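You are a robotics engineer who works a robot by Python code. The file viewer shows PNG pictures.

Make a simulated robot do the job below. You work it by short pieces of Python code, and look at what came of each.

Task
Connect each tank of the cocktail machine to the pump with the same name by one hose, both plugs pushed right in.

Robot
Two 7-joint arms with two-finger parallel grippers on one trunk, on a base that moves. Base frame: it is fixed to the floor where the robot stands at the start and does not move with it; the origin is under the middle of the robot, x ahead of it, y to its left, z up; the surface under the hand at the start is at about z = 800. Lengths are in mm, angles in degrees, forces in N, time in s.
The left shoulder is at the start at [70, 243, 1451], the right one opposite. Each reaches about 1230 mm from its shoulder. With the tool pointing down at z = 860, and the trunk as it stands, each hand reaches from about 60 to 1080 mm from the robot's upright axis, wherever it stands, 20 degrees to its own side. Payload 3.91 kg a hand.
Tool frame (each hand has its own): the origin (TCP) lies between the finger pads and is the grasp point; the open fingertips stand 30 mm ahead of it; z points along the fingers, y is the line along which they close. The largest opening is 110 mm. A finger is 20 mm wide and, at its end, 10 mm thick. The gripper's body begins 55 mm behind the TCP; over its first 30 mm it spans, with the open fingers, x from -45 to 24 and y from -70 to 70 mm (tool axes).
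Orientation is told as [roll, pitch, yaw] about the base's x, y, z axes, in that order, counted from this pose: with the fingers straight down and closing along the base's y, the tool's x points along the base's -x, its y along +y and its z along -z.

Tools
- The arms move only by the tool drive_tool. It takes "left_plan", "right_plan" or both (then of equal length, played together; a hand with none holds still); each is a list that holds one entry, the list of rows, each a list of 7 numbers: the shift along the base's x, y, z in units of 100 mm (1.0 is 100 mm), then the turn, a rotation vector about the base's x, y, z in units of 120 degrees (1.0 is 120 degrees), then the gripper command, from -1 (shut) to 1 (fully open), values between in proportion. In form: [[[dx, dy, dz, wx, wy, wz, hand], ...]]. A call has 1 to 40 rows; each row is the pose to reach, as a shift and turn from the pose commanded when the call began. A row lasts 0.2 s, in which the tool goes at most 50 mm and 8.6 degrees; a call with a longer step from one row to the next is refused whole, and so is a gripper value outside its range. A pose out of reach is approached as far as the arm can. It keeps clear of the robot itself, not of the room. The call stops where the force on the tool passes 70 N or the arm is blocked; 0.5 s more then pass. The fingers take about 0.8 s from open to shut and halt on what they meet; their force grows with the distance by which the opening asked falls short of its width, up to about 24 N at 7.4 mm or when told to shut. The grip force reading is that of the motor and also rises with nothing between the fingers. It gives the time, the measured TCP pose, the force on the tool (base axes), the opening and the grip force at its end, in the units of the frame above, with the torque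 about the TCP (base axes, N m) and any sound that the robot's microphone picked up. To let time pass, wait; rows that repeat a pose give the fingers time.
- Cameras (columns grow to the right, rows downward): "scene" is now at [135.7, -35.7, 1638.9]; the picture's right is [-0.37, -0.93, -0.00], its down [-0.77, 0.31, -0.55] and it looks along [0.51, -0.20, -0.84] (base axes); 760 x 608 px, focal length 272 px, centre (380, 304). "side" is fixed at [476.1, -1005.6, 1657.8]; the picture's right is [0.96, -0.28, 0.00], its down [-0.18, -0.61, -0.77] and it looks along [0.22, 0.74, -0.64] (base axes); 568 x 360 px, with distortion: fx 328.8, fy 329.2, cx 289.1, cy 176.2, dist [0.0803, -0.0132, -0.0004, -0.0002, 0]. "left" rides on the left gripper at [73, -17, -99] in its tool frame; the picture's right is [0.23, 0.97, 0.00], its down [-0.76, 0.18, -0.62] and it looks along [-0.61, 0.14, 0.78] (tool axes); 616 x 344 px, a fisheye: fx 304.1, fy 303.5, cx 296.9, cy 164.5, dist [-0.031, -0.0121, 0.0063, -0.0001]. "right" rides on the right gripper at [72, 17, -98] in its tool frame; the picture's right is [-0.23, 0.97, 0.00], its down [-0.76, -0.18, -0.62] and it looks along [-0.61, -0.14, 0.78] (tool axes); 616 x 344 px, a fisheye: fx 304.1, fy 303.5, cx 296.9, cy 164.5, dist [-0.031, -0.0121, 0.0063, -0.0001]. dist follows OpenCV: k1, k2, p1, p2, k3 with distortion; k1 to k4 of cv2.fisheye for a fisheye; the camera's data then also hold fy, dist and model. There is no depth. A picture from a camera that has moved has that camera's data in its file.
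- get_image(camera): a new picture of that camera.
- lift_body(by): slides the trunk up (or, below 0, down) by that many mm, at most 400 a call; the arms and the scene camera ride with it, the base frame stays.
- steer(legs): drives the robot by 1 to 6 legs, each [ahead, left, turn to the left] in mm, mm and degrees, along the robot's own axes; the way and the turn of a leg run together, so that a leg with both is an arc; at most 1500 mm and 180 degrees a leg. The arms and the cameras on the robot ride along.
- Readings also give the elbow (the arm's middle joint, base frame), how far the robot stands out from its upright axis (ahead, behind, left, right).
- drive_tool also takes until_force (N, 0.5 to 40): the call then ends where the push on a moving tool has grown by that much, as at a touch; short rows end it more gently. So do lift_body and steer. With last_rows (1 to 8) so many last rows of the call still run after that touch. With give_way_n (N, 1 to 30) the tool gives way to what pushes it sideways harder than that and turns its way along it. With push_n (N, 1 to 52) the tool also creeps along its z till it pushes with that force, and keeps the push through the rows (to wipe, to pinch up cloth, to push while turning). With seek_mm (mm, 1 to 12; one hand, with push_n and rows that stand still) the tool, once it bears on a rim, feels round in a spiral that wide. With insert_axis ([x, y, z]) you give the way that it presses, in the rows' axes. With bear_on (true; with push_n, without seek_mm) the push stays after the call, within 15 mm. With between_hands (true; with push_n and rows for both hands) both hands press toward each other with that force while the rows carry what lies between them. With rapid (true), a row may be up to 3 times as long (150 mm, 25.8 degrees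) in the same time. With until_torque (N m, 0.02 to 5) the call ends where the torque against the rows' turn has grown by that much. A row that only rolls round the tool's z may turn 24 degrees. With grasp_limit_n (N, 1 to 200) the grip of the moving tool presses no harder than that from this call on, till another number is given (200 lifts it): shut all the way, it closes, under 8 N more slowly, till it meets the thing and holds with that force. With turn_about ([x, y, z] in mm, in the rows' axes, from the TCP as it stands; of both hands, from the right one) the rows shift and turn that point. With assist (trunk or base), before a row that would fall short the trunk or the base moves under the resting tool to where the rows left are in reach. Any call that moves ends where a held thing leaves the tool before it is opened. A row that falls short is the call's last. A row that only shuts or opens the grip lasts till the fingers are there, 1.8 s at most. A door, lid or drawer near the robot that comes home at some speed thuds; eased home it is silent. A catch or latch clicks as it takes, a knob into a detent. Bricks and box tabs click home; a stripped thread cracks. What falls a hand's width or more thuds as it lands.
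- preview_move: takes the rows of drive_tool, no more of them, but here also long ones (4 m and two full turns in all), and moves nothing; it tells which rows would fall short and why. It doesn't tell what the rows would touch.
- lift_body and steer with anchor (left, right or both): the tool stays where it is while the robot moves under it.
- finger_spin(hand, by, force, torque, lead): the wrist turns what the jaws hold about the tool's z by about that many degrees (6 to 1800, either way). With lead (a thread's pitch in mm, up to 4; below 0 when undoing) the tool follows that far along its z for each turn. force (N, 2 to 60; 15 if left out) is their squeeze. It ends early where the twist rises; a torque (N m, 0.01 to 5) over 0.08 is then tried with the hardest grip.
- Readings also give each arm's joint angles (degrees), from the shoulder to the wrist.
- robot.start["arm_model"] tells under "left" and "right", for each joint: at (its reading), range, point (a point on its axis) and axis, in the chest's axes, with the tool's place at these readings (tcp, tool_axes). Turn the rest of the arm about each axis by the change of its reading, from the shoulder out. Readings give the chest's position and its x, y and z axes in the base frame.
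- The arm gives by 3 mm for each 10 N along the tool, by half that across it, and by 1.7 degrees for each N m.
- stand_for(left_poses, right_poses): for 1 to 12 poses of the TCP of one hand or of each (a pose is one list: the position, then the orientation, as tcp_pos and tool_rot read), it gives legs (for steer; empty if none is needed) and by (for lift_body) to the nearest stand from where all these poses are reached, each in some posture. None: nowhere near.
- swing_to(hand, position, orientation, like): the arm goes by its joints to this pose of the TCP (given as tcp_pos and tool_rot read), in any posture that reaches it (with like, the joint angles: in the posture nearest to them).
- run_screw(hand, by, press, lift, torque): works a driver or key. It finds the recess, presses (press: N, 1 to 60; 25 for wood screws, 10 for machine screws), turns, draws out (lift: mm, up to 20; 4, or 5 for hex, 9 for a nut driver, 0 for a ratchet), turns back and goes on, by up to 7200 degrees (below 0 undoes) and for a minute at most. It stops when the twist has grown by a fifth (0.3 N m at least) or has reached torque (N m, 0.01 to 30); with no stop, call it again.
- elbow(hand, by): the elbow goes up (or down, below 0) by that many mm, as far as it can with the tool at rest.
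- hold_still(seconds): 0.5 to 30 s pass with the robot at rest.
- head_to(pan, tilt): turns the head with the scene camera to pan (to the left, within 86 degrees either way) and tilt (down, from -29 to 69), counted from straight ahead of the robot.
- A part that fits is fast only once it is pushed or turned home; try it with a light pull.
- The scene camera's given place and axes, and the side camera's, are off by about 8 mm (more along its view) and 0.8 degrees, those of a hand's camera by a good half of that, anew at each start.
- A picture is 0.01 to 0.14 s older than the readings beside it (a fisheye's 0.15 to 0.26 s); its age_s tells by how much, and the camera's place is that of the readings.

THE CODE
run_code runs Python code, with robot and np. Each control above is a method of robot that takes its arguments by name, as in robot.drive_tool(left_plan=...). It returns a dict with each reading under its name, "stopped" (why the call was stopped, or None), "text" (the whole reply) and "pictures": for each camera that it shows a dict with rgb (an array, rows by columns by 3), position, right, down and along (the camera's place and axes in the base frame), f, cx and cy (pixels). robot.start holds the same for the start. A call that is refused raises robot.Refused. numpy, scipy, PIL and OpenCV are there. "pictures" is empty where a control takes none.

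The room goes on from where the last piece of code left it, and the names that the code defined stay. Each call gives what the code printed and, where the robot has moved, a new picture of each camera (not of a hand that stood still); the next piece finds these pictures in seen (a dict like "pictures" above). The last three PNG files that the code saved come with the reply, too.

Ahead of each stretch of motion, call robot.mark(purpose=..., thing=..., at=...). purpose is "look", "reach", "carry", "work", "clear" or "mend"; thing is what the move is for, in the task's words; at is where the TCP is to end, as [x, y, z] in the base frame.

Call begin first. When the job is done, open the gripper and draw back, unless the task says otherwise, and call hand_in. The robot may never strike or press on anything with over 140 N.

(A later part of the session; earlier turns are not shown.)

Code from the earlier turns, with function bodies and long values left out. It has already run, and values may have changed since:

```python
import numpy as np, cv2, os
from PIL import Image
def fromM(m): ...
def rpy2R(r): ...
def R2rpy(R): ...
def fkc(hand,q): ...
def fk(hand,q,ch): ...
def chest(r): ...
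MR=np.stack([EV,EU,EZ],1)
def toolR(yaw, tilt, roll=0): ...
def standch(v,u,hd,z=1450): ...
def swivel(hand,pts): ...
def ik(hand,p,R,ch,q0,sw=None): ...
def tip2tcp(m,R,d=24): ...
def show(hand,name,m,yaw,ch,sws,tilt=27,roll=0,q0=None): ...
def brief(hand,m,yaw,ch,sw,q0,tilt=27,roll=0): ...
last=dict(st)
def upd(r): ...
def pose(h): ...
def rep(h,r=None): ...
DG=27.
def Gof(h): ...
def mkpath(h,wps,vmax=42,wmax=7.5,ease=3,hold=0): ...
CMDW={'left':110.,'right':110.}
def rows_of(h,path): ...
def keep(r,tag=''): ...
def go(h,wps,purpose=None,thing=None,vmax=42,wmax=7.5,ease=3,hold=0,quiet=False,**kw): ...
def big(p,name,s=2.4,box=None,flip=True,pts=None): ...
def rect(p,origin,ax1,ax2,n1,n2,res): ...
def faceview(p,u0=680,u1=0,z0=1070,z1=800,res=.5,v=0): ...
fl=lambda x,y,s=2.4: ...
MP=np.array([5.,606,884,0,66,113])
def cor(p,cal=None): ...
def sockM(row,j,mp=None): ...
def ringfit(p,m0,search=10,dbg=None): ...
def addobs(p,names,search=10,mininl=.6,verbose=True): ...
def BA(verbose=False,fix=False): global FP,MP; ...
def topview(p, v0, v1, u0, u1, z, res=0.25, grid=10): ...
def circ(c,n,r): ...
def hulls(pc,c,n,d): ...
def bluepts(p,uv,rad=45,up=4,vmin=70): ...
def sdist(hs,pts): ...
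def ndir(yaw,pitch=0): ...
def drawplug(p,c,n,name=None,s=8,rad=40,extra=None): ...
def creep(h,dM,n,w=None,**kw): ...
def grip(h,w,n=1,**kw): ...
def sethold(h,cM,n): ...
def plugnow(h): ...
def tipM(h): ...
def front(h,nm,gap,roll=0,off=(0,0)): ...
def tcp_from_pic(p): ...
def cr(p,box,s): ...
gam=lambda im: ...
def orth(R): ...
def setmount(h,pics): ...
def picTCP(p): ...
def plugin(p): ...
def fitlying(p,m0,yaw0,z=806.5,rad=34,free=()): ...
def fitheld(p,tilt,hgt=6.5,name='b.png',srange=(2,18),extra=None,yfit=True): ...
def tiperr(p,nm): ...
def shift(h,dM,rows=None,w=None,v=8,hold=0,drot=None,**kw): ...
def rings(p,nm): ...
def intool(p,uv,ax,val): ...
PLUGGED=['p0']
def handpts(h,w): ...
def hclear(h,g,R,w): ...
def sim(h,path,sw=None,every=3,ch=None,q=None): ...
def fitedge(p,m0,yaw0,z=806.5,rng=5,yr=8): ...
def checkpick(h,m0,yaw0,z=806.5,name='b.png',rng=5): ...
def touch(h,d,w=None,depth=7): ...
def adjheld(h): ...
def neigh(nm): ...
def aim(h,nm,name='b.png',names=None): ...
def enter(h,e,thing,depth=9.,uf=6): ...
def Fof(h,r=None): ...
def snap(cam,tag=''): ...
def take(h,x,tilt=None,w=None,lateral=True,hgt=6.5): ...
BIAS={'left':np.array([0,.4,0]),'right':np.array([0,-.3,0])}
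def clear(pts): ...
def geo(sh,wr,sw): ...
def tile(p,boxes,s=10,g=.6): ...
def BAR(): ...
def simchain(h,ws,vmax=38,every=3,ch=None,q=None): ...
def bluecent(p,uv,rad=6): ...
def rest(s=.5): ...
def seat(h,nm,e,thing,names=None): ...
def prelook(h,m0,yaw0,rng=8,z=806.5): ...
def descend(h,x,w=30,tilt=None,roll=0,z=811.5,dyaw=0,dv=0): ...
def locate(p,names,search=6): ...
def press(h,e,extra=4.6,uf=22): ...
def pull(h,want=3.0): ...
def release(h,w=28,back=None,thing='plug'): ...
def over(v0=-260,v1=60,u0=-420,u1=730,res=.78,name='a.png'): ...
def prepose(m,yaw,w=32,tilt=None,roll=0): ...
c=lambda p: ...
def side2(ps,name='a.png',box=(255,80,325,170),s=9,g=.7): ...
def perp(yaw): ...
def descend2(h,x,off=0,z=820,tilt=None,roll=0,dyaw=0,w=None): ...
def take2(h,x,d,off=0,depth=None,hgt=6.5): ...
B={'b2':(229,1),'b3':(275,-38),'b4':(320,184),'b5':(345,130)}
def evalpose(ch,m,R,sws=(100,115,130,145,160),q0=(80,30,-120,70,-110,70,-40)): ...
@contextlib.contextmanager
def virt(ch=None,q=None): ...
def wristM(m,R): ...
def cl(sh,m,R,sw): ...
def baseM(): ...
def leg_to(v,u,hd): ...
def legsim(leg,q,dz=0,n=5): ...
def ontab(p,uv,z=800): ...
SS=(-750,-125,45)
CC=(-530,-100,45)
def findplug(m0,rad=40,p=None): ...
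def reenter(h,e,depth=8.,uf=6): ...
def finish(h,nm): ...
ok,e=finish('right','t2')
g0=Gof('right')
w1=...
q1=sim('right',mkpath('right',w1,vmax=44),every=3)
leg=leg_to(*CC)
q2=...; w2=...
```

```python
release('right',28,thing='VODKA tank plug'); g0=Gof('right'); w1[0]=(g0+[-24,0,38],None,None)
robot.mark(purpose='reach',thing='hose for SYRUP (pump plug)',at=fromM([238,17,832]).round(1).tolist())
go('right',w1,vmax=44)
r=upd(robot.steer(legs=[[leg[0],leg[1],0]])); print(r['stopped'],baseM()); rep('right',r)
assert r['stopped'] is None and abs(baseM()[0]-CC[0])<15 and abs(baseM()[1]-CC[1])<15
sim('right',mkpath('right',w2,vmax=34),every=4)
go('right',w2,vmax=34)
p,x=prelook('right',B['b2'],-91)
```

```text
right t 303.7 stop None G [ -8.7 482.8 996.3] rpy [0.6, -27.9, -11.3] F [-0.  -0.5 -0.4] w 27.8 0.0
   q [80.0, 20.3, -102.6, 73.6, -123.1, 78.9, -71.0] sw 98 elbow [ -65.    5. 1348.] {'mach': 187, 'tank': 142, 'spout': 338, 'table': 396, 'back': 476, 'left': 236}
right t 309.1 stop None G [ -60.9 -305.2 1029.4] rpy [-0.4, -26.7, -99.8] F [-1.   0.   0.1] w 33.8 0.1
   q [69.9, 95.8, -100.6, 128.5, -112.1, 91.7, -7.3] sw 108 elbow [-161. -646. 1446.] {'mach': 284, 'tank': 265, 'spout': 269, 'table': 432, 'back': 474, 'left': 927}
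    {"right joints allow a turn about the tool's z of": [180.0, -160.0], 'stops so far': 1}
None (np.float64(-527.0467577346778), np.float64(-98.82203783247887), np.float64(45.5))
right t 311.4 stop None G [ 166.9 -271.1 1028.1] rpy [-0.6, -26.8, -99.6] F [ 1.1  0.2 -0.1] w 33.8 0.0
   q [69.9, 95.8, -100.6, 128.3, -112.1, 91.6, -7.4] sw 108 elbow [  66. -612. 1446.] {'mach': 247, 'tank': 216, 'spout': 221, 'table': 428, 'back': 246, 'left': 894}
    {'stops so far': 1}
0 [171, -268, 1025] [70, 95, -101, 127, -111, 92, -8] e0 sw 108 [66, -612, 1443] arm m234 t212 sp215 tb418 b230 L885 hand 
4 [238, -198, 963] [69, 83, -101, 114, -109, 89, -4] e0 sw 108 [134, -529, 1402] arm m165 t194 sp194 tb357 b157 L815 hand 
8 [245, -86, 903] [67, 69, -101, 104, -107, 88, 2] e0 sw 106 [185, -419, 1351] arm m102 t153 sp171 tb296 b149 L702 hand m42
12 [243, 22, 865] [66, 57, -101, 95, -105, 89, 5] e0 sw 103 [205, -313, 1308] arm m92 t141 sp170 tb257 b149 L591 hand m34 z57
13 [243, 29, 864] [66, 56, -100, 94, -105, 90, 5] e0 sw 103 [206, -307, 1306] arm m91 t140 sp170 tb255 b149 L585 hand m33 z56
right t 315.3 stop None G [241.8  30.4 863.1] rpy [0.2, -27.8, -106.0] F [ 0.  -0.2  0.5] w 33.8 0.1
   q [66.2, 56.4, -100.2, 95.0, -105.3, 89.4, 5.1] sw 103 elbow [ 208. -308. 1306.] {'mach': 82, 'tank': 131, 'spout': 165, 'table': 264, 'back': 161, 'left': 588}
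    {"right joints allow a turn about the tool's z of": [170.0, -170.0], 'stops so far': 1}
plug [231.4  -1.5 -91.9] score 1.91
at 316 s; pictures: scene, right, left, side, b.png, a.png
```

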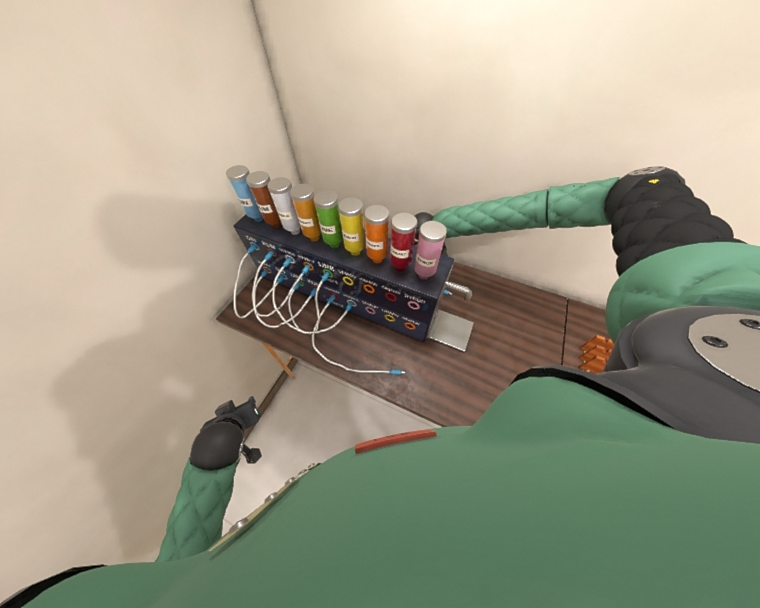

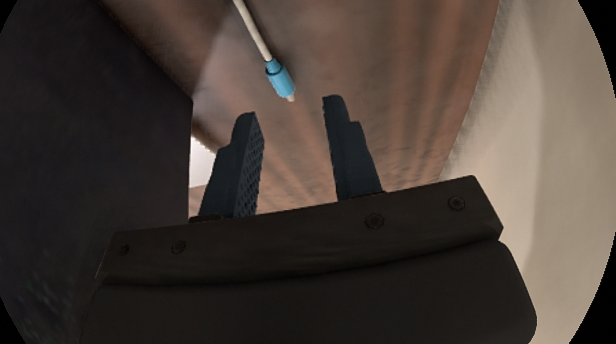

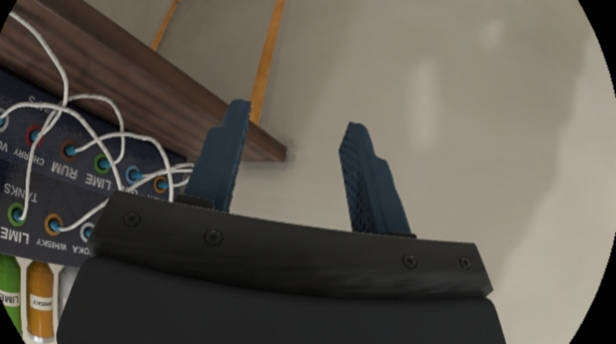

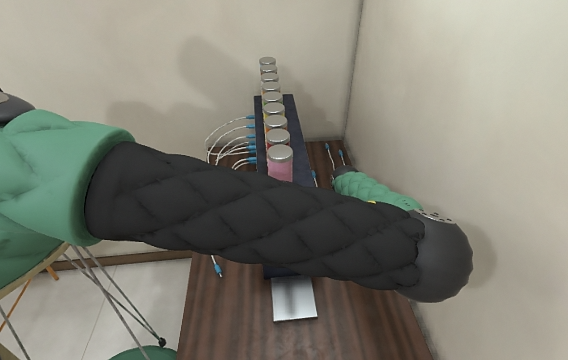

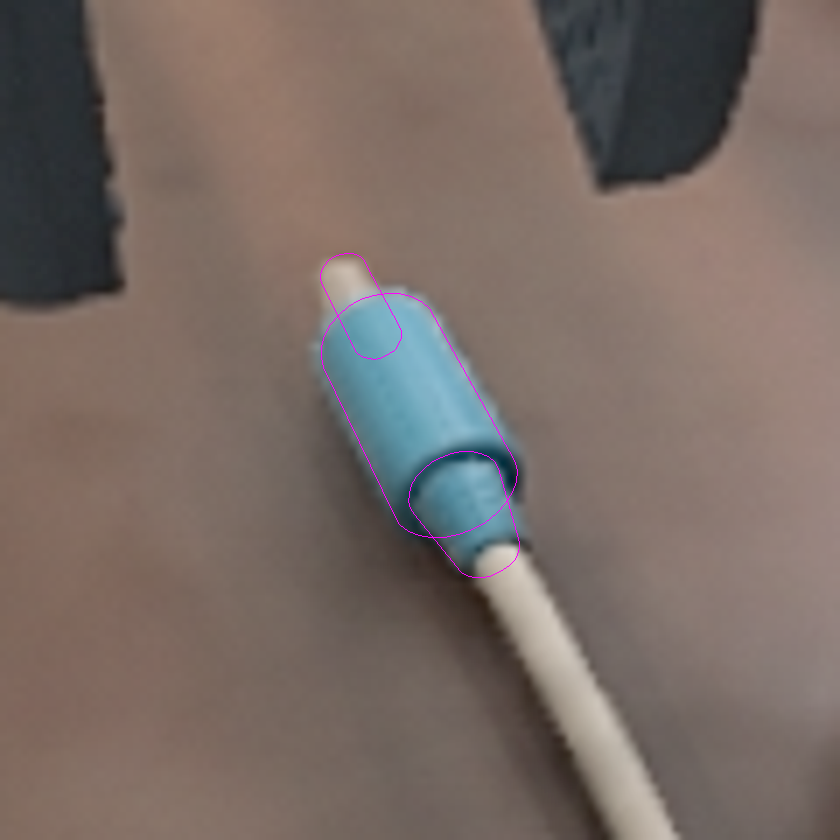

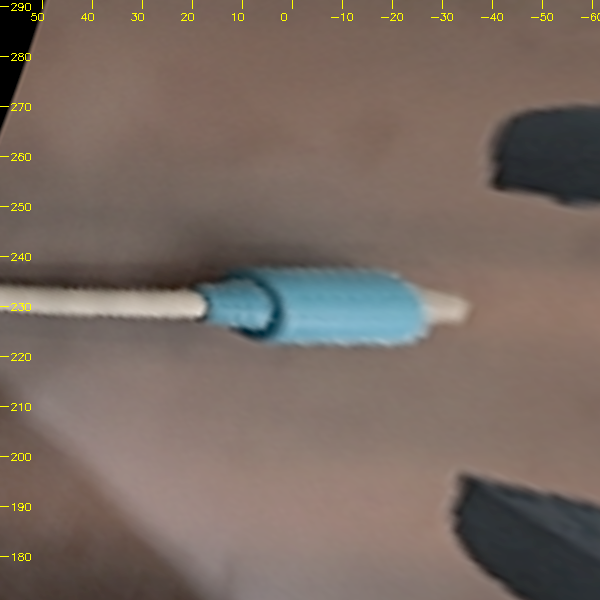

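```python
descend2('right',x,off=6.5,z=813,dyaw=-4); rest(); rep('right'); p,x,d=checkpick('right',x[:2],x[2],name='a.png'); print('lateral',d@perp(x[2]))
q=take2('right',x,d,off=6)
```

```text
right t 317.9 stop None G [237.6   1.2 813.3] rpy [-0.2, -28.4, -106.0] F [-0.3  0.2 -0.1] w 33.8 0.0
   q [63.3, 56.2, -102.3, 92.7, -106.8, 85.3, 4.5] sw 106 elbow [ 202. -311. 1287.] {'mach': 71, 'tank': 129, 'spout': 140, 'table': 212, 'back': 164, 'left': 615}
plug [230.9  -0.6 -91.6] score 1.58
needed shift [-7.2 -1.6  0. ] along 1.8 yaw diff 4.3 G [238.2   2.6 813.2]
lateral -7.148474770393574
right t 319.6 stop stopped in row 6 (right hand): the force on the tool changed by as much as was asked; the commanded pose now lies on the row's line, as far along as the tool got G [235.2   2.5 807.9] rpy [-0.2, -28.4, -106.0] F [ 0.   0.5 -0.1] w 33.8 0.1
   q [62.9, 55.8, -102.3, 92.2, -106.9, 85.1, 4.6] sw 106 elbow [ 205. -312. 1285.] {'mach': 70, 'tank': 128, 'spout': 138, 'table': 206, 'back': 165, 'left': 614}
right t 320.3 stop None G [235.5   2.1 808.3] rpy [-0.2, -28.6, -105.7] F [-0.4 -0.2  0.5] w 12.4 23.7
   q [62.9, 55.8, -102.2, 92.2, -106.8, 85.1, 4.5] sw 106 elbow [ 205. -312. 1285.] {'mach': 70, 'tank': 128, 'spout': 139, 'table': 206, 'back': 165, 'left': 613}
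    {'left_mean force': [0.29, 0.04, 0.43], 'right_mean force': [0.03, -0.14, 0.29], "right joints allow a turn about the tool's z of": [170.0, -170.0], 'stops so far': 1}
held s 10.25 dy -0.75 score 9.72 [-2.1 -0.8 29.2]
at 320 s; pictures: scene, right, side, a.png, b.png
```

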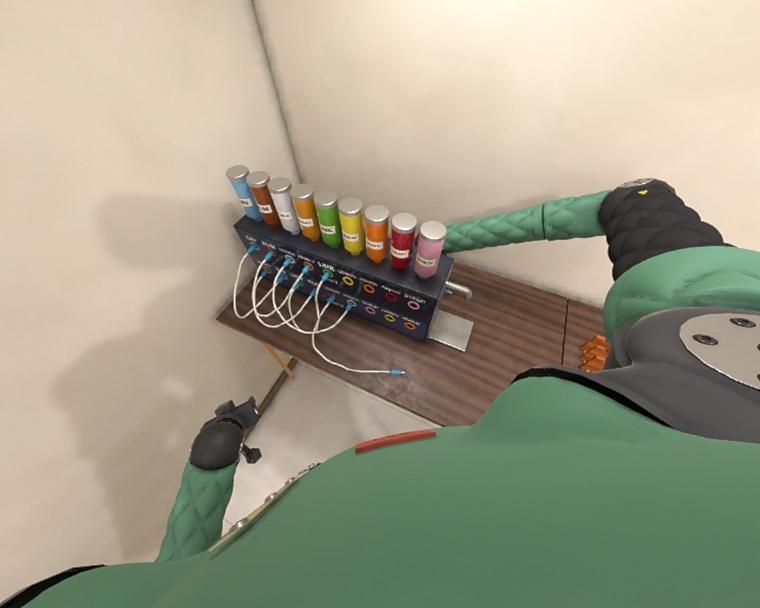

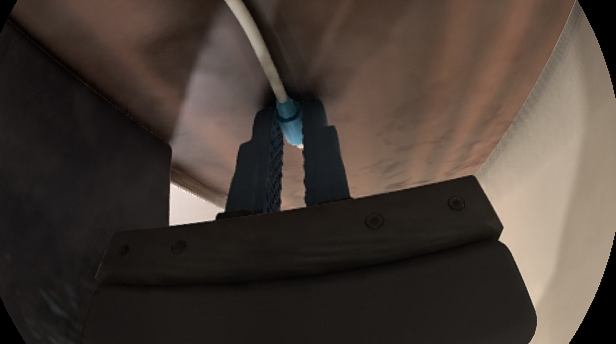

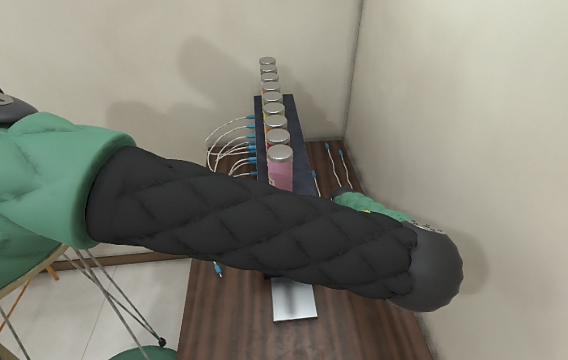

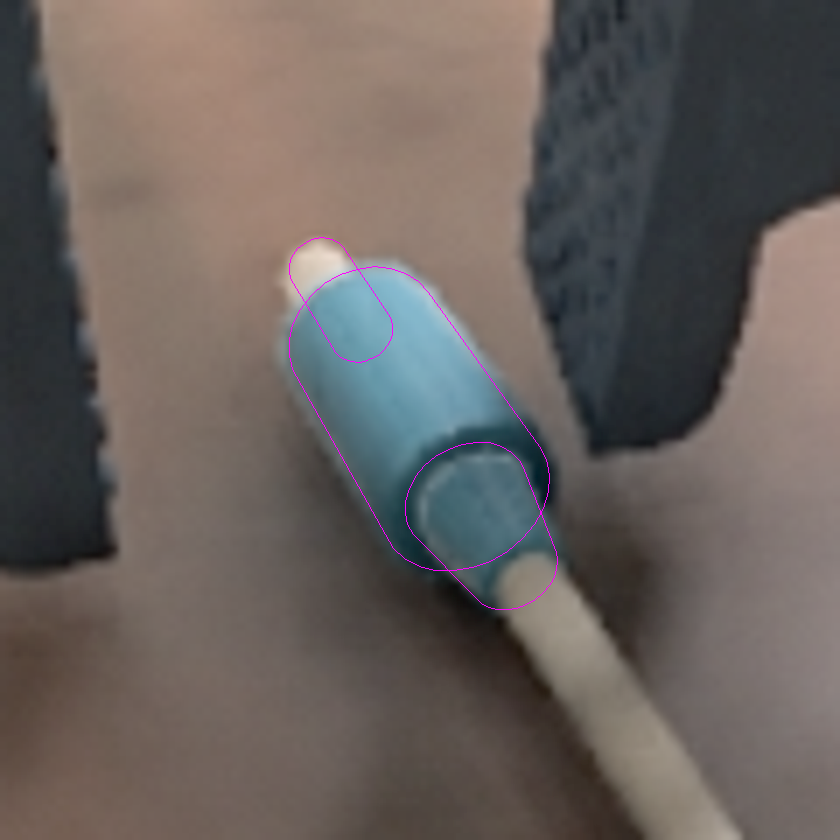

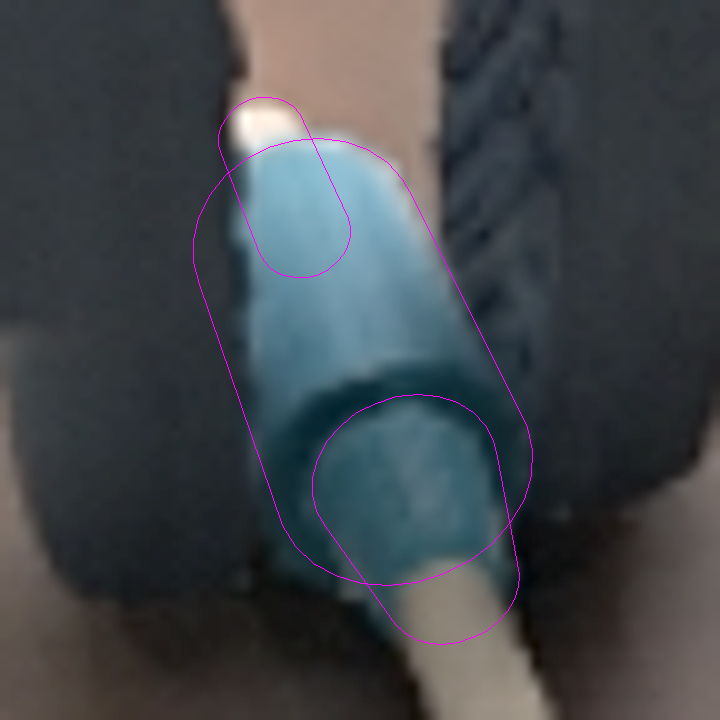

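```python
g0=Gof('right')
wA=[(g0+[8,-16,40],None,None),(np.array([252,-150,950]),toolR(-93,26),None),(np.array([245,-270,1110]),toolR(-86,21),None),(np.array([210,-300,1215]),toolR(-70,18),None)]
qA=sim('right',mkpath('right',wA,vmax=36),every=3); leg=leg_to(*SS); print(leg); legsim(leg,qA,n=1)
g,R=front('right','p6',10)
wB=[(np.array([-35,-235,1160]),toolR(-22,17),None),(np.array([-68,-110,1070]),toolR(22,15),None),(np.array([-74,40,960]),toolR(50,15),None),(np.array([-68,150,890]),toolR(45,20),None),(g+[-14,-10,3],toolR(12,27),None),(g,R,None)]
with virt(standch(*SS,1450),qA):
    print('at S',Gof('right')); qB=sim('right',mkpath('right',wB,vmax=34),every=2)
```

```text
0 [241, 2, 816] [63, 56, -102, 92, -106, 86, 4] e0 sw 106 [201, -311, 1290] arm m82 t140 sp151 tb207 b151 L610 hand m32 z8
3 [250, -50, 885] [67, 65, -101, 101, -106, 89, 2] e0 sw 106 [196, -379, 1335] arm m102 t154 sp173 tb277 b143 L663 hand m44
6 [252, -137, 939] [69, 76, -101, 109, -108, 89, -3] e0 sw 107 [163, -474, 1379] arm m130 t171 sp190 tb334 b145 L756 hand 
9 [251, -208, 1013] [72, 88, -99, 117, -108, 90, -10] e0 sw 106 [111, -558, 1422] arm m215 t212 sp237 tb411 b151 L835 hand 
12 [246, -264, 1098] [75, 98, -94, 123, -106, 93, -21] e0 sw 102 [46, -627, 1453] arm m315 t267 sp317 tb500 b162 L901 hand 
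15 [221, -296, 1190] [79, 107, -88, 130, -104, 97, -37] e0 sw 97 [-22, -677, 1470] arm m410 t326 sp401 tb596 b201 L935 hand 
17 [210, -300, 1215] [80, 110, -85, 132, -102, 98, -42] e0 sw 95 [-40, -687, 1473] arm m435 t342 sp424 tb621 b216 L935 hand 
[-175.30913512098817, 139.73576112028903, -0.5]
-527 -99  r G[206, -300, 1223] el[-37, -685, 1475] m442 t346 tb630 L931  l G[-411, 389, 889] el[-960, 115, 997] m497 t529 tb381 L431 z80
-750 -125  r G[-18, -333, 1223] el[-265, -716, 1475] m462 t371 tb630 L960  l G[-630, 362, 889] el[-1180, 92, 997] m716 t748 tb561 L457 z80
at S [ -18.3 -332.5 1229.2]
0 [-19, -330, 1228] [80, 110, -85, 132, -103, 98, -43] e0 sw 95 [-264, -715, 1481] arm m464 t373 sp450 tb634 b446 L960 hand 
2 [-21, -310, 1213] [79, 109, -87, 134, -106, 94, -51] e0 sw 96 [-256, -710, 1481] arm m447 t358 sp436 tb620 b461 L960 hand 
4 [-26, -281, 1193] [78, 107, -88, 136, -110, 89, -61] e0 sw 97 [-242, -702, 1480] arm m424 t338 sp418 tb600 b477 L953 hand 
6 [-32, -249, 1170] [77, 105, -90, 137, -113, 84, -71] e0 sw 99 [-225, -691, 1477] arm m399 t318 sp397 tb578 b492 L934 hand 
8 [-40, -215, 1146] [75, 102, -92, 138, -117, 79, -81] e0 sw 100 [-203, -675, 1472] arm m372 t297 sp375 tb554 b504 L915 hand 
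10 [-53, -177, 1119] [73, 98, -93, 138, -120, 75, -90] e0 sw 101 [-177, -655, 1464] arm m343 t275 sp353 tb528 b515 L893 hand 
12 [-65, -134, 1087] [71, 93, -95, 137, -122, 70, -99] e0 sw 102 [-145, -625, 1449] arm m307 t247 sp325 tb497 b522 L864 hand 
14 [-70, -80, 1048] [70, 86, -97, 134, -125, 66, -108] e0 sw 102 [-106, -579, 1426] arm m258 t210 sp289 tb458 b509 L823 hand 
16 [-73, -27, 1008] [68, 79, -99, 130, -127, 63, -117] e0 sw 102 [-72, -528, 1400] arm m209 t177 sp256 tb417 b475 L780 hand 
18 [-74, 27, 969] [67, 72, -100, 124, -128, 60, -122] e0 sw 102 [-46, -472, 1373] arm m167 t153 sp226 tb378 b449 L730 hand m30
20 [-73, 82, 931] [65, 65, -100, 119, -131, 60, -118] e0 sw 100 [-28, -414, 1342] arm m142 t144 sp208 tb340 b431 L678 hand m30 t58
22 [-69, 138, 895] [63, 58, -99, 113, -136, 59, -111] e0 sw 98 [-21, -359, 1308] arm m129 t139 sp195 tb301 b424 L629 hand m32
24 [-61, 173, 883] [60, 53, -97, 110, -143, 65, -96] e0 sw 95 [-23, -320, 1279] arm m132 t141 sp196 tb283 b426 L588 hand m40
26 [-53, 186, 880] [59, 50, -94, 108, -146, 72, -82] e0 sw 92 [-27, -295, 1260] arm m133 t142 sp197 tb275 b430 L559 hand m43
28 [-40, 199, 876] [57, 47, -92, 104, -146, 79, -70] e0 sw 90 [-32, -267, 1242] arm m129 t136 sp193 tb268 b435 L526 hand m33 pl56
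30 [-33, 203, 875] [57, 45, -91, 102, -145, 82, -66] e0 sw 89 [-34, -256, 1236] arm m125 t131 sp189 tb266 b437 L511 hand m27 t55 pl50
at 320 s; pictures: none, as the robot has not moved
```

```python
robot.mark(purpose='carry',thing='hose for SYRUP (pump plug)',at=(fromM(g)-R[:,2]*DG).round(1).tolist())
go('right',wA,vmax=36)
r=upd(robot.steer(legs=[[leg[0],leg[1],0]])); print(r['stopped'],baseM()); rep('right',r)
s=over(-260,420,-520,730,res=1.0)
```

```text
right t 324.9 stop None G [ 205.2 -302.4 1211.3] rpy [0.4, -17.5, -80.2] F [-0.2  0.4 -1. ] w 12.4 24.1
   q [80.1, 109.8, -85.4, 132.8, -102.8, 97.3, -41.3] sw 95 elbow [ -38. -688. 1473.] {'mach': 441, 'tank': 346, 'spout': 426, 'table': 625, 'back': 234, 'left': 939}
    {"right joints allow a turn about the tool's z of": [210.0, -130.0], 'stops so far': 1}
None (np.float64(-750.758426192559), np.float64(-124.66172428164118), np.float64(45.7))
right t 327.2 stop None G [ -16.2 -323.6 1213.3] rpy [0.4, -17.6, -79.9] F [-0.3 -0.9 -0.4] w 12.4 24.2
   q [80.1, 109.8, -85.4, 132.9, -102.9, 97.3, -41.3] sw 95 elbow [-257. -710. 1473.] {'mach': 459, 'tank': 370, 'spout': 446, 'table': 627, 'back': 457, 'left': 965}
    {'stops so far': 1}
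at 327 s; pictures: scene, right, left, side, a.png
```

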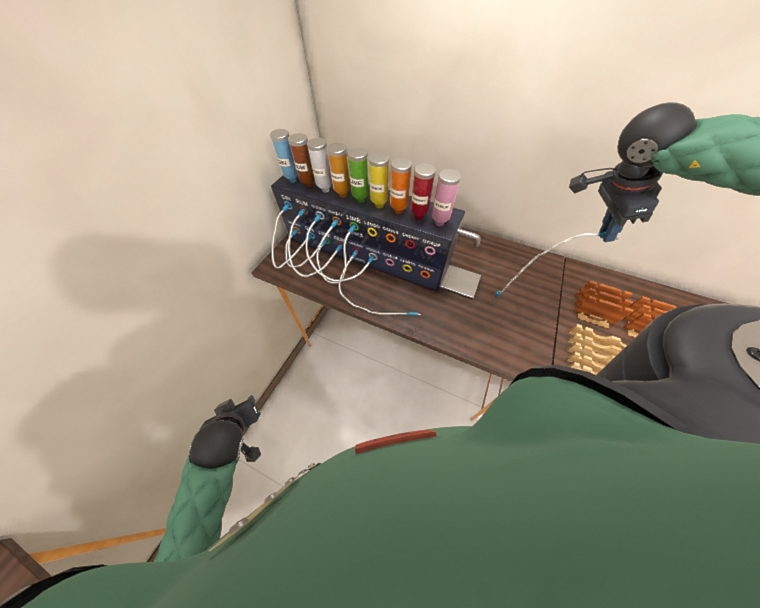

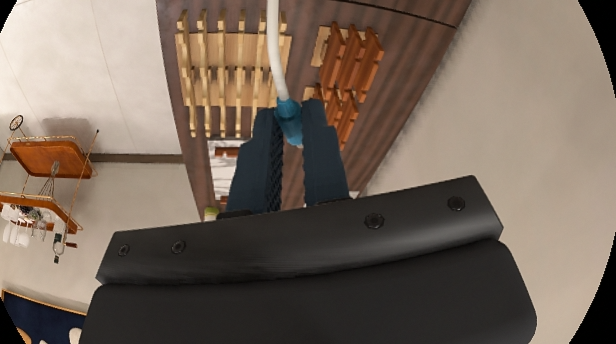

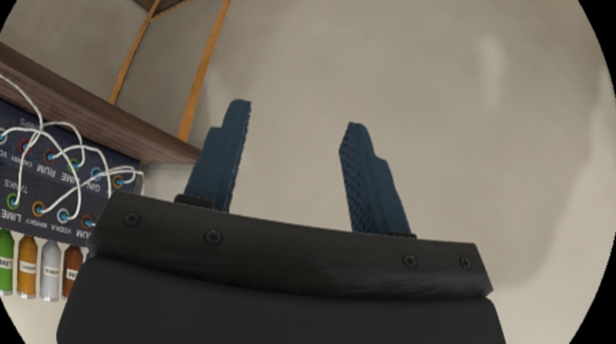

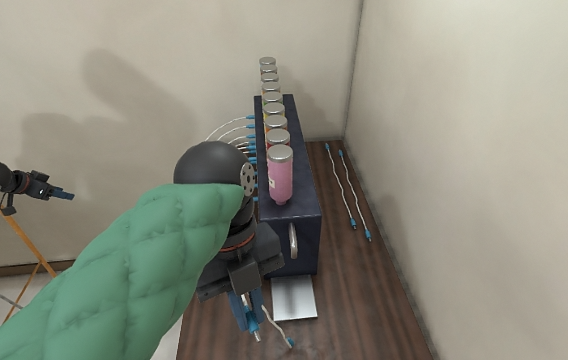

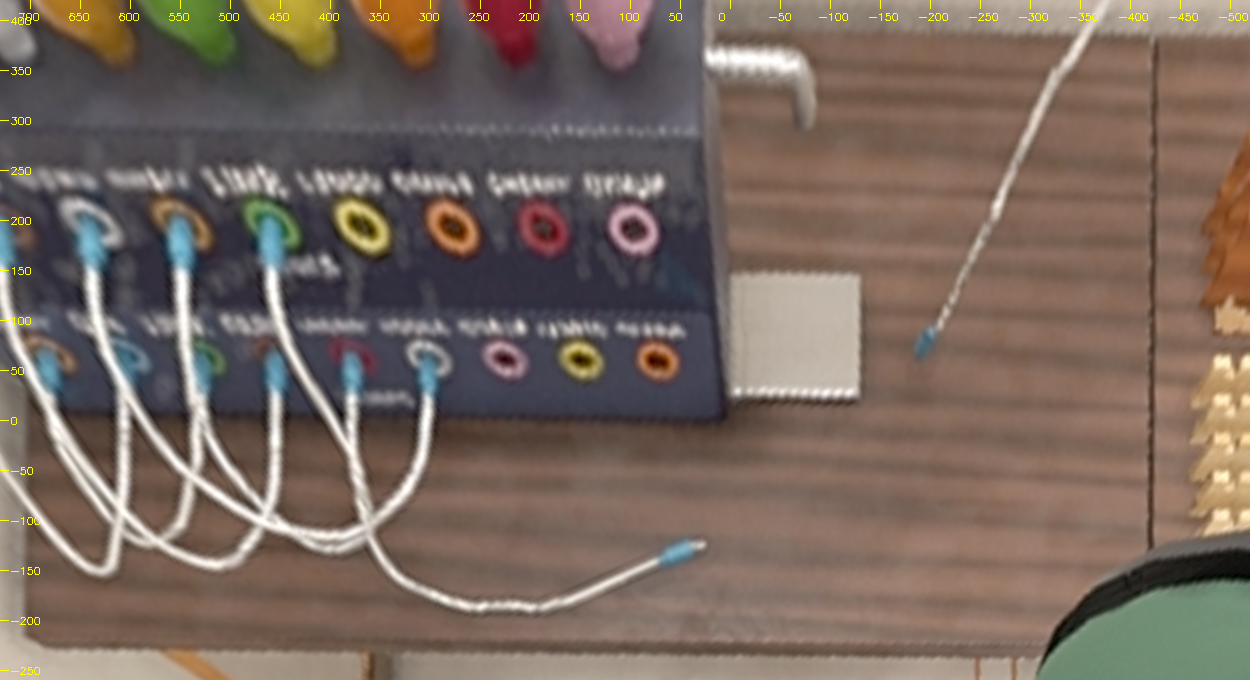

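```python
go('right',wB,vmax=34)
rest(.8); s=over(); p,e=aim('right','p6')
```

```text
right t 337.0 stop None G [-32.4 203.7 876.1] rpy [0.4, -28.6, -10.9] F [-0.   0.7 -0.5] w 12.4 24.4
   q [57.9, 46.9, -90.4, 104.5, -145.6, 83.4, -65.7] sw 89 elbow [ -25. -259. 1231.] {'mach': 133, 'tank': 137, 'spout': 196, 'table': 273, 'back': 437, 'left': 513}
    {"right joints allow a turn about the tool's z of": [260.0, -130.0], 'stops so far': 1}
rings ['p3', 'p4', 'p5', 'p7', 'p8'] fit [ 0.84 -2.1  -0.9   0.13 -0.   -0.05] rms 0.03
tip - socket [-7.05  0.48 -0.83] yaw 0.2 pitch 0.0
at 338 s; pictures: scene, right, side, a.png, b.png
```

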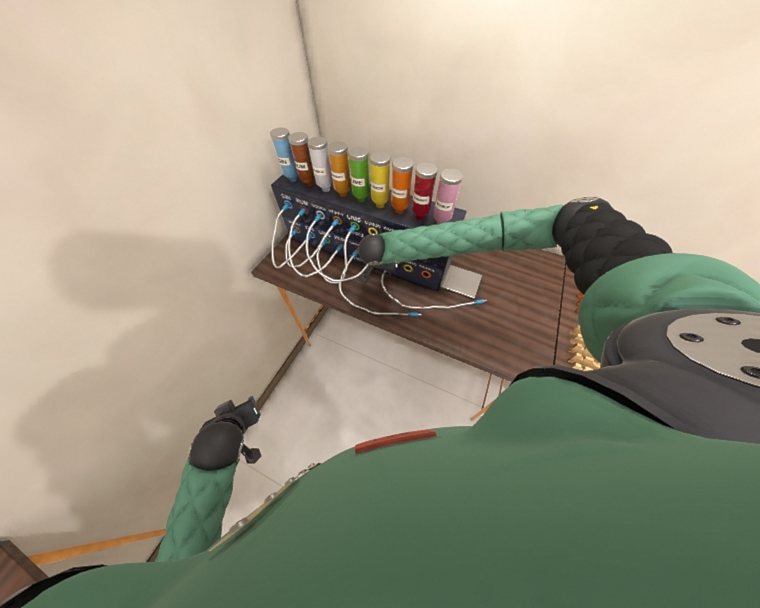

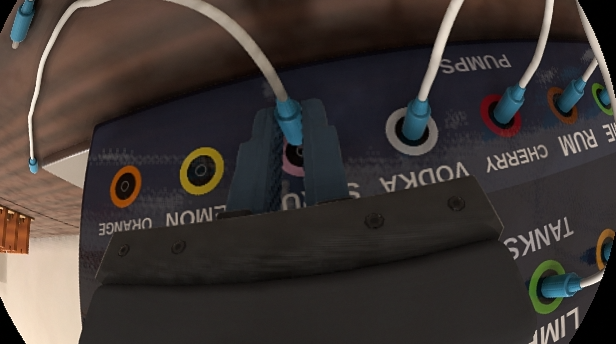

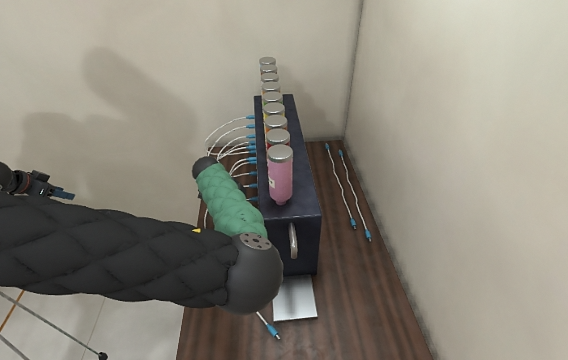

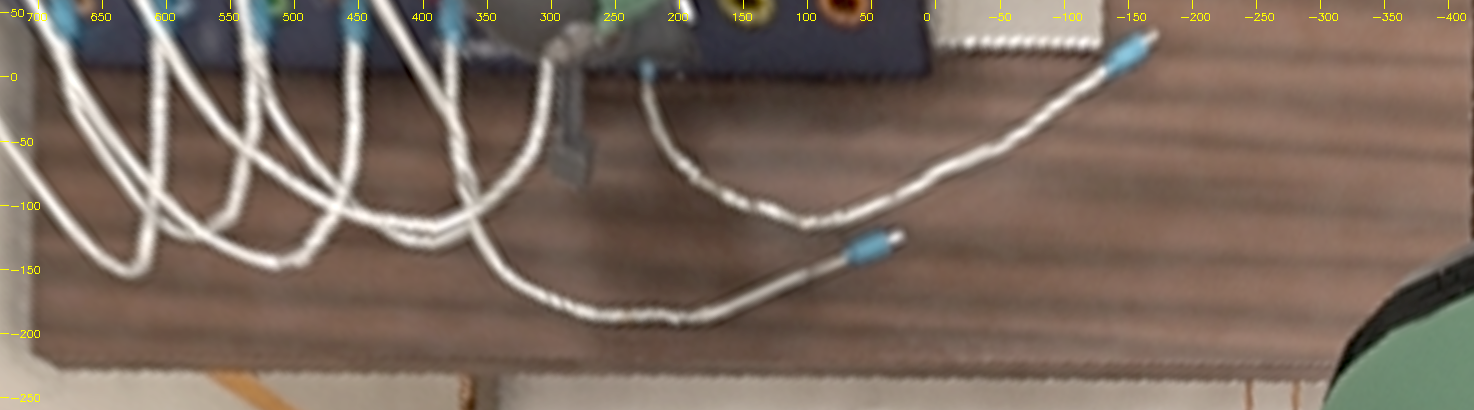

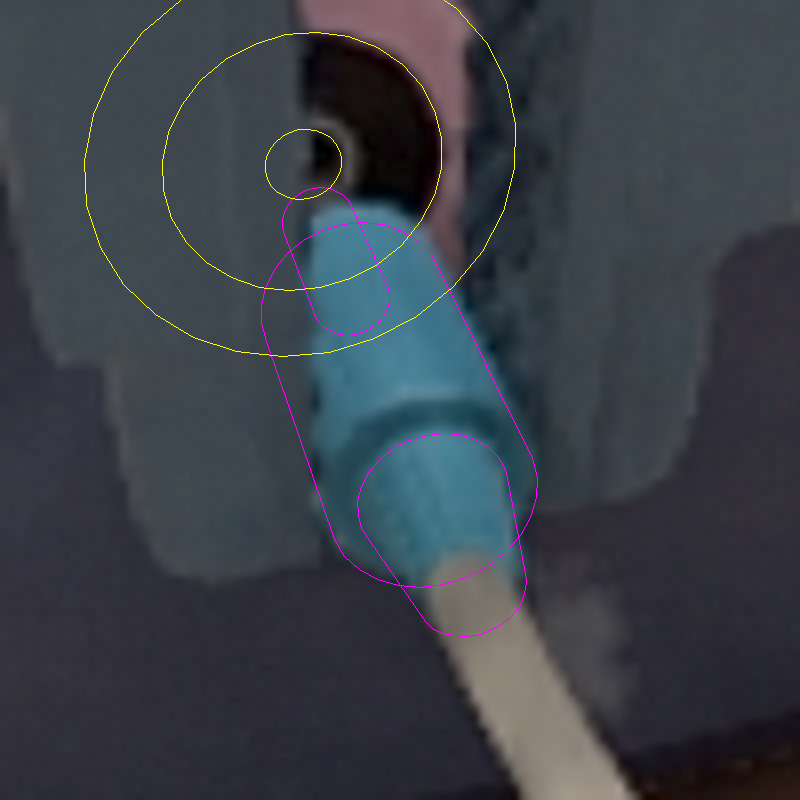

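```python
ok=seat('right','p6',e,'SYRUP pump plug'); print(ok)
```

```text
right t 340.4 stop None G [-18.1 201.9 875.2] rpy [0.1, -28.3, -10.8] F [-4.5 -2.3 -1.8] w 12.4 24.0
   q [58.2, 47.2, -90.1, 103.2, -144.8, 82.3, -67.1] sw 89 elbow [ -27. -264. 1235.] {'mach': 125, 'tank': 128, 'spout': 190, 'table': 275, 'back': 436, 'left': 514}
    {"right joints allow a turn about the tool's z of": [260.0, -130.0], 'stops so far': 1}
rings ['p3', 'p4', 'p5', 'p7', 'p8'] fit [ 0.83 -1.22 -1.44  0.15 -0.   -0.01] rms 0.03
tip - socket [ 6.39  0.18 -0.57] yaw 0.0 pitch -0.3
right t 342.5 stop None G [-12.3 203.9 875.3] rpy [0.1, -27.9, -10.8] F [-14.   -1.9   1.5] w 12.4 23.5
   q [58.3, 47.4, -90.0, 102.5, -144.2, 81.6, -67.9] sw 90 elbow [ -26. -261. 1232.] {'mach': 120, 'tank': 125, 'spout': 186, 'table': 274, 'back': 437, 'left': 515}
    {"right joints allow a turn about the tool's z of": [260.0, -130.0], 'heard': 'snap', 'stops so far': 1}
right t 343.6 stop None G [-12.3 203.8 875.1] rpy [0.4, -28.6, -10.8] F [2.5 2.4 2. ] w 12.4 24.2
   q [58.2, 47.5, -90.2, 103.0, -145.3, 81.8, -67.3] sw 90 elbow [ -27. -262. 1237.] {'mach': 120, 'tank': 125, 'spout': 185, 'table': 272, 'back': 434, 'left': 517}
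    {'left_mean force': [0.09, 0.82, -0.01], 'right_mean force': [3.03, 1.65, 1.57], "right joints allow a turn about the tool's z of": [260.0, -130.0], 'stops so far': 1}
rings ['p3', 'p4', 'p5', 'p7', 'p8'] fit [ 2.31 -1.37 -1.69  0.08 -0.    0.06] rms 0.04
tip - socket [12.53  0.07 -0.39] yaw 0.1 pitch 0.2
True
at 344 s; pictures: scene, right, side, b.png
```

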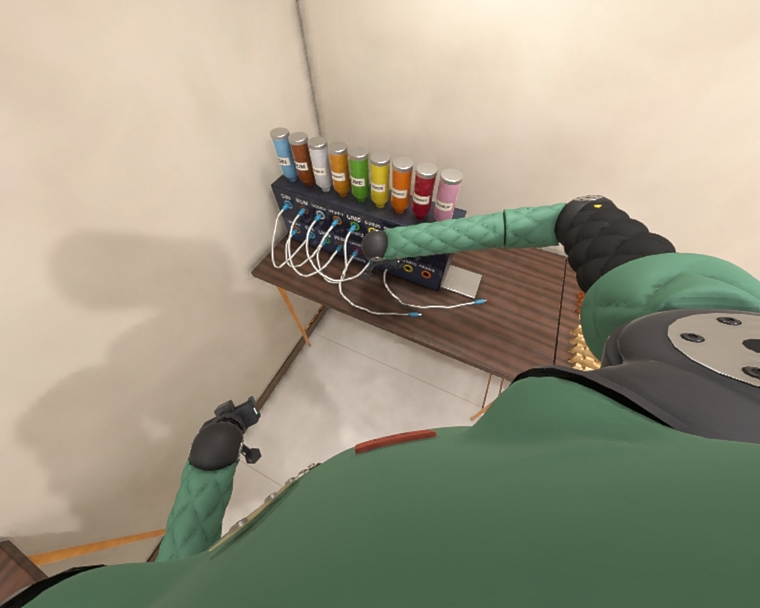

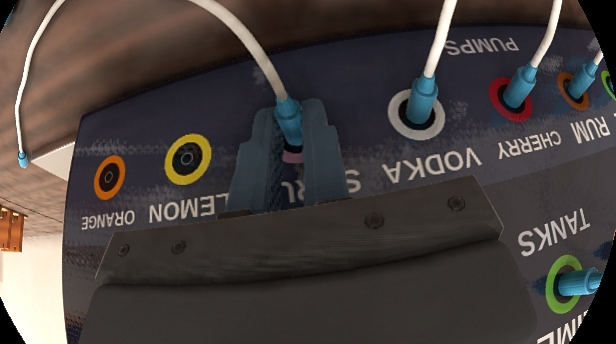

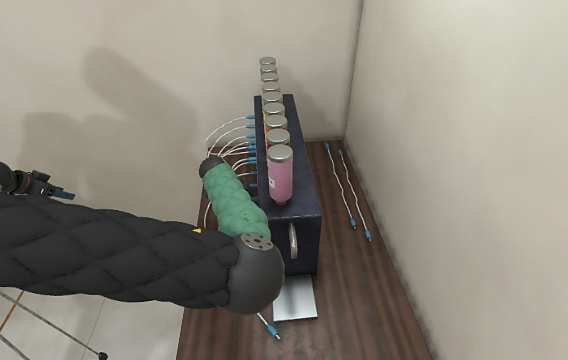

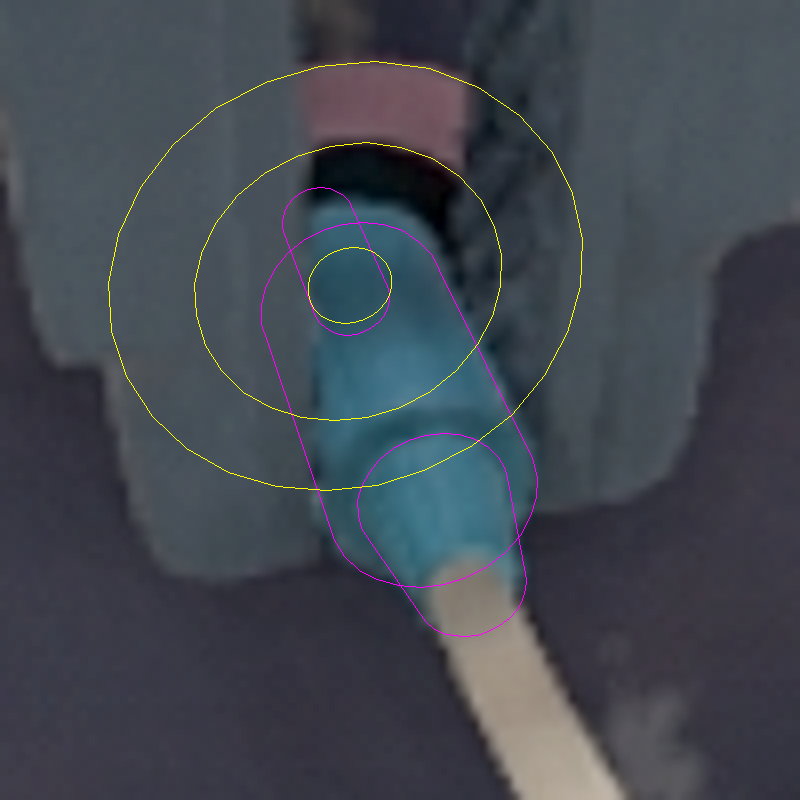

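```python
PLUGGED.append('p6'); g0=Gof('right')
w1=[(g0+[-24,-4,38],None,None),(np.array([-95,60,985]),toolR(-32,26),30),(np.array([-95,-150,1020]),toolR(-65,26),32),(np.array([-45,-290,1025]),toolR(-88,27),32)]
q1=sim('right',mkpath('right',w1,vmax=44),every=3); leg=leg_to(*CC); print(leg); legsim(leg,q1,n=3)
with virt(standch(*CC,1450),q1):
    print('at C',Gof('right'))
    w2=[(np.array([290,-140,950]),toolR(-89,27),32),(np.array([315,60,895]),toolR(-89,28),32),prepose([318,184],-89,w=32)]
    q2=sim('right',mkpath('right',w2,vmax=36),every=2)
with virt(standch(*CC,1450),q2):
    sim('right',mkpath('right',[(np.array([320,189,808]),toolR(-90,28),30)],vmax=20),every=2)
```

```text
0 [-18, 204, 883] [58, 48, -90, 104, -144, 83, -67] e0 sw 89 [-28, -264, 1240] arm m117 t121 sp183 tb274 b431 L511 hand m11 t39 pl0
3 [-71, 157, 953] [59, 52, -87, 116, -140, 94, -56] e0 sw 87 [-23, -295, 1259] arm m176 t154 sp232 tb345 b426 L542 hand 
6 [-95, 64, 984] [56, 58, -83, 123, -132, 102, -38] e0 sw 87 [-29, -359, 1273] arm m203 t178 sp256 tb379 b432 L602 hand 
9 [-95, -59, 1010] [53, 71, -80, 130, -125, 103, -22] e0 sw 92 [-51, -464, 1321] arm m216 t190 sp277 tb405 b454 L700 hand 
12 [-91, -184, 1022] [50, 85, -80, 133, -118, 97, -11] e0 sw 102 [-99, -566, 1395] arm m224 t201 sp261 tb417 b502 L809 hand 
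15 [-49, -283, 1025] [50, 95, -81, 128, -112, 90, -9] e0 sw 110 [-146, -623, 1455] arm m251 t233 sp238 tb418 b457 L900 hand 
16 [-45, -290, 1025] [50, 96, -81, 128, -112, 90, -9] e0 sw 110 [-149, -626, 1459] arm m255 t237 sp238 tb418 b451 L907 hand 
[172.28124130588134, -139.4303811922436, -0.7000000000000028]
-750 -125  r G[-47, -293, 1034] el[-149, -626, 1462] m264 t241 tb427 L910  l G[-637, 363, 889] el[-1184, 87, 995] m722 t754 tb566 L458 z79
-677 -116  r G[26, -287, 1034] el[-77, -620, 1462] m254 t220 tb427 L904 sp57 l G[-561, 371, 889] el[-1110, 97, 995] m647 t679 tb501 L449 z79
-603 -108  r G[98, -282, 1034] el[-6, -615, 1462] m250 t214 tb427 L899 sp55 l G[-486, 378, 889] el[-1035, 107, 995] m572 t604 tb438 L441 z79
-530 -100  r G[171, -277, 1034] el[65, -609, 1462] m247 t219 tb427 L894 sp89 l G[-410, 386, 889] el[-961, 117, 995] m497 t529 tb381 L434 z79
at C [ 171.2 -276.9 1041.8]
0 [176, -274, 1038] [50, 95, -81, 127, -112, 90, -9] e0 sw 110 [69, -606, 1466] arm m248 t218 sp229 tb432 b230 L891 hand 
2 [215, -244, 1012] [50, 90, -81, 120, -112, 90, -10] e0 sw 108 [96, -577, 1433] arm m215 t208 sp215 tb406 b190 L861 hand 
4 [258, -201, 981] [51, 83, -80, 112, -112, 92, -12] e0 sw 105 [126, -534, 1393] arm m183 t203 sp214 tb375 b147 L818 hand 
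6 [288, -146, 953] [52, 75, -80, 105, -113, 93, -13] e0 sw 101 [152, -483, 1353] arm m161 t200 sp221 tb346 b116 L763 hand b48
8 [302, -82, 930] [53, 68, -80, 99, -113, 95, -12] e0 sw 97 [172, -426, 1317] arm m153 t194 sp220 tb323 b103 L698 hand b36
10 [310, -16, 913] [54, 60, -80, 93, -114, 97, -11] e0 sw 94 [184, -365, 1288] arm m149 t185 sp216 tb305 b95 L630 hand b28
12 [315, 51, 897] [56, 53, -81, 86, -114, 98, -11] e0 sw 91 [190, -300, 1263] arm m143 t172 sp209 tb289 b90 L563 hand b25
14 [316, 118, 882] [57, 46, -81, 78, -115, 99, -12] e0 sw 88 [189, -234, 1243] arm m134 t154 sp199 tb274 b88 L495 hand b24
16 [317, 186, 868] [59, 38, -81, 70, -116, 99, -13] e0 sw 86 [179, -164, 1228] arm m122 t130 sp188 tb260 b87 L428 hand b24
18 [317, 213, 864] [59, 35, -81, 66, -116, 99, -14] e0 sw 85 [173, -134, 1224] arm m117 t118 sp183 tb255 b87 L400 hand z56 b24
0 [318, 211, 860] [59, 35, -81, 65, -116, 99, -14] e0 sw 85 [173, -135, 1223] arm m116 t117 sp182 tb252 b87 L402 hand z53 b24
2 [319, 201, 836] [58, 35, -82, 64, -116, 97, -14] e0 sw 86 [168, -137, 1213] arm m104 t117 sp170 tb227 b85 L412 hand z28 b22
4 [320, 190, 811] [56, 35, -82, 62, -117, 95, -14] e0 sw 86 [163, -139, 1203] arm m92 t116 sp158 tb203 b83 L423 hand z3 b21
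5 [320, 189, 808] [56, 35, -82, 62, -117, 95, -15] e0 sw 86 [163, -139, 1202] arm m91 t116 sp156 tb200 b83 L424 hand z0 b21
at 344 s; pictures: none, as the robot has not moved
```

```python
release('right',26,thing='SYRUP pump plug'); g0=Gof('right'); w1[0]=(g0+[-24,-4,38],None,None)
robot.mark(purpose='reach',thing='hose for LEMON (pump plug)',at=fromM([320,201,832]).round(1).tolist())
go('right',w1,vmax=44)
r=upd(robot.steer(legs=[[leg[0],leg[1],0]])); print(r['stopped'],baseM()); rep('right',r)
assert r['stopped'] is None and abs(baseM()[0]-CC[0])<15 and abs(baseM()[1]-CC[1])<15
qq=sim('right',mkpath('right',w2,vmax=36),every=4); assert min(list(clear(fk('right',qq,chest(last))[2]).values())[:2])>90
go('right',w2,vmax=36)
rest(); p=snap('right','pre'); Image.fromarray(topview(p,240,430,90,280,806,res=.25)).save('c.png')
x=fitedge(p,B['b4'],-90,z=806.5,rng=12); drawplug(p,fromM([x[0],x[1],806.5]),ndir(x[2]),'b.png',s=7,rad=60)
```

```text
right t 344.3 stop None G [-14.2 202.7 875.2] rpy [0.2, -28.2, -10.7] F [-0.6  0.5 -0.2] w 26.3 0.1
   q [58.3, 47.4, -90.1, 102.9, -144.7, 81.8, -67.6] sw 89 elbow [ -23. -263. 1234.] {'mach': 121, 'tank': 126, 'spout': 187, 'table': 274, 'back': 436, 'left': 516}
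right t 348.1 stop None G [ -44.1 -289.9 1028.2] rpy [-0.5, -27.2, -98.1] F [-0.4  0.6  0.9] w 31.5 0.0
   q [45.2, 95.2, -77.0, 127.5, -111.4, 89.9, -7.9] sw 110 elbow [-136. -621. 1459.] {'mach': 267, 'tank': 245, 'spout': 253, 'table': 429, 'back': 461, 'left': 911}
    {"right joints allow a turn about the tool's z of": [180.0, -160.0], 'stops so far': 1}
None (np.float64(-529.751884565942), np.float64(-97.87742742242908), np.float64(45.8))
right t 350.4 stop None G [ 175.8 -262.6 1025.7] rpy [0.0, -27.5, -98.2] F [-0.1  0.4  0.2] w 31.5 0.0
   q [45.1, 95.1, -77.1, 127.8, -112.0, 90.1, -7.5] sw 110 elbow [  81. -594. 1460.] {'mach': 236, 'tank': 205, 'spout': 216, 'table': 426, 'back': 242, 'left': 881}
    {'stops so far': 1}
0 [181, -259, 1023] [45, 94, -77, 127, -112, 91, -8] e0 sw 110 [80, -594, 1454] arm m224 t204 sp210 tb415 b225 L874 hand 
4 [269, -183, 970] [47, 82, -76, 112, -112, 93, -12] e0 sw 103 [132, -524, 1376] arm m172 t201 sp215 tb364 b136 L799 hand 
8 [306, -57, 923] [50, 66, -75, 99, -114, 98, -11] e0 sw 94 [174, -412, 1295] arm m151 t191 sp216 tb316 b99 L672 hand b32
12 [316, 81, 890] [54, 51, -76, 85, -116, 101, -11] e0 sw 87 [188, -281, 1239] arm m135 t165 sp200 tb282 b89 L532 hand b24
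16 [317, 206, 865] [57, 38, -77, 70, -118, 102, -13] e0 sw 83 [174, -153, 1210] arm m114 t123 sp177 tb256 b87 L407 hand z57 b24
17 [317, 213, 864] [57, 37, -77, 69, -118, 101, -13] e0 sw 82 [173, -146, 1209] arm m112 t120 sp176 tb255 b87 L400 hand z56 b24
right t 354.9 stop None G [316.3 214.3 863.3] rpy [0.1, -27.8, -99.1] F [ 0.2 -0.6  0. ] w 31.5 0.0
   q [57.1, 37.4, -76.3, 69.6, -118.5, 101.5, -12.8] sw 82 elbow [ 176. -150. 1206.] {'mach': 113, 'tank': 116, 'spout': 177, 'table': 267, 'back': 98, 'left': 404}
    {"right joints allow a turn about the tool's z of": [200.0, -160.0], 'stops so far': 1}
plug [323.7 186.4 -90.4] score 1.48
at 355 s; pictures: scene, right, left, side, c.png, b.png
```

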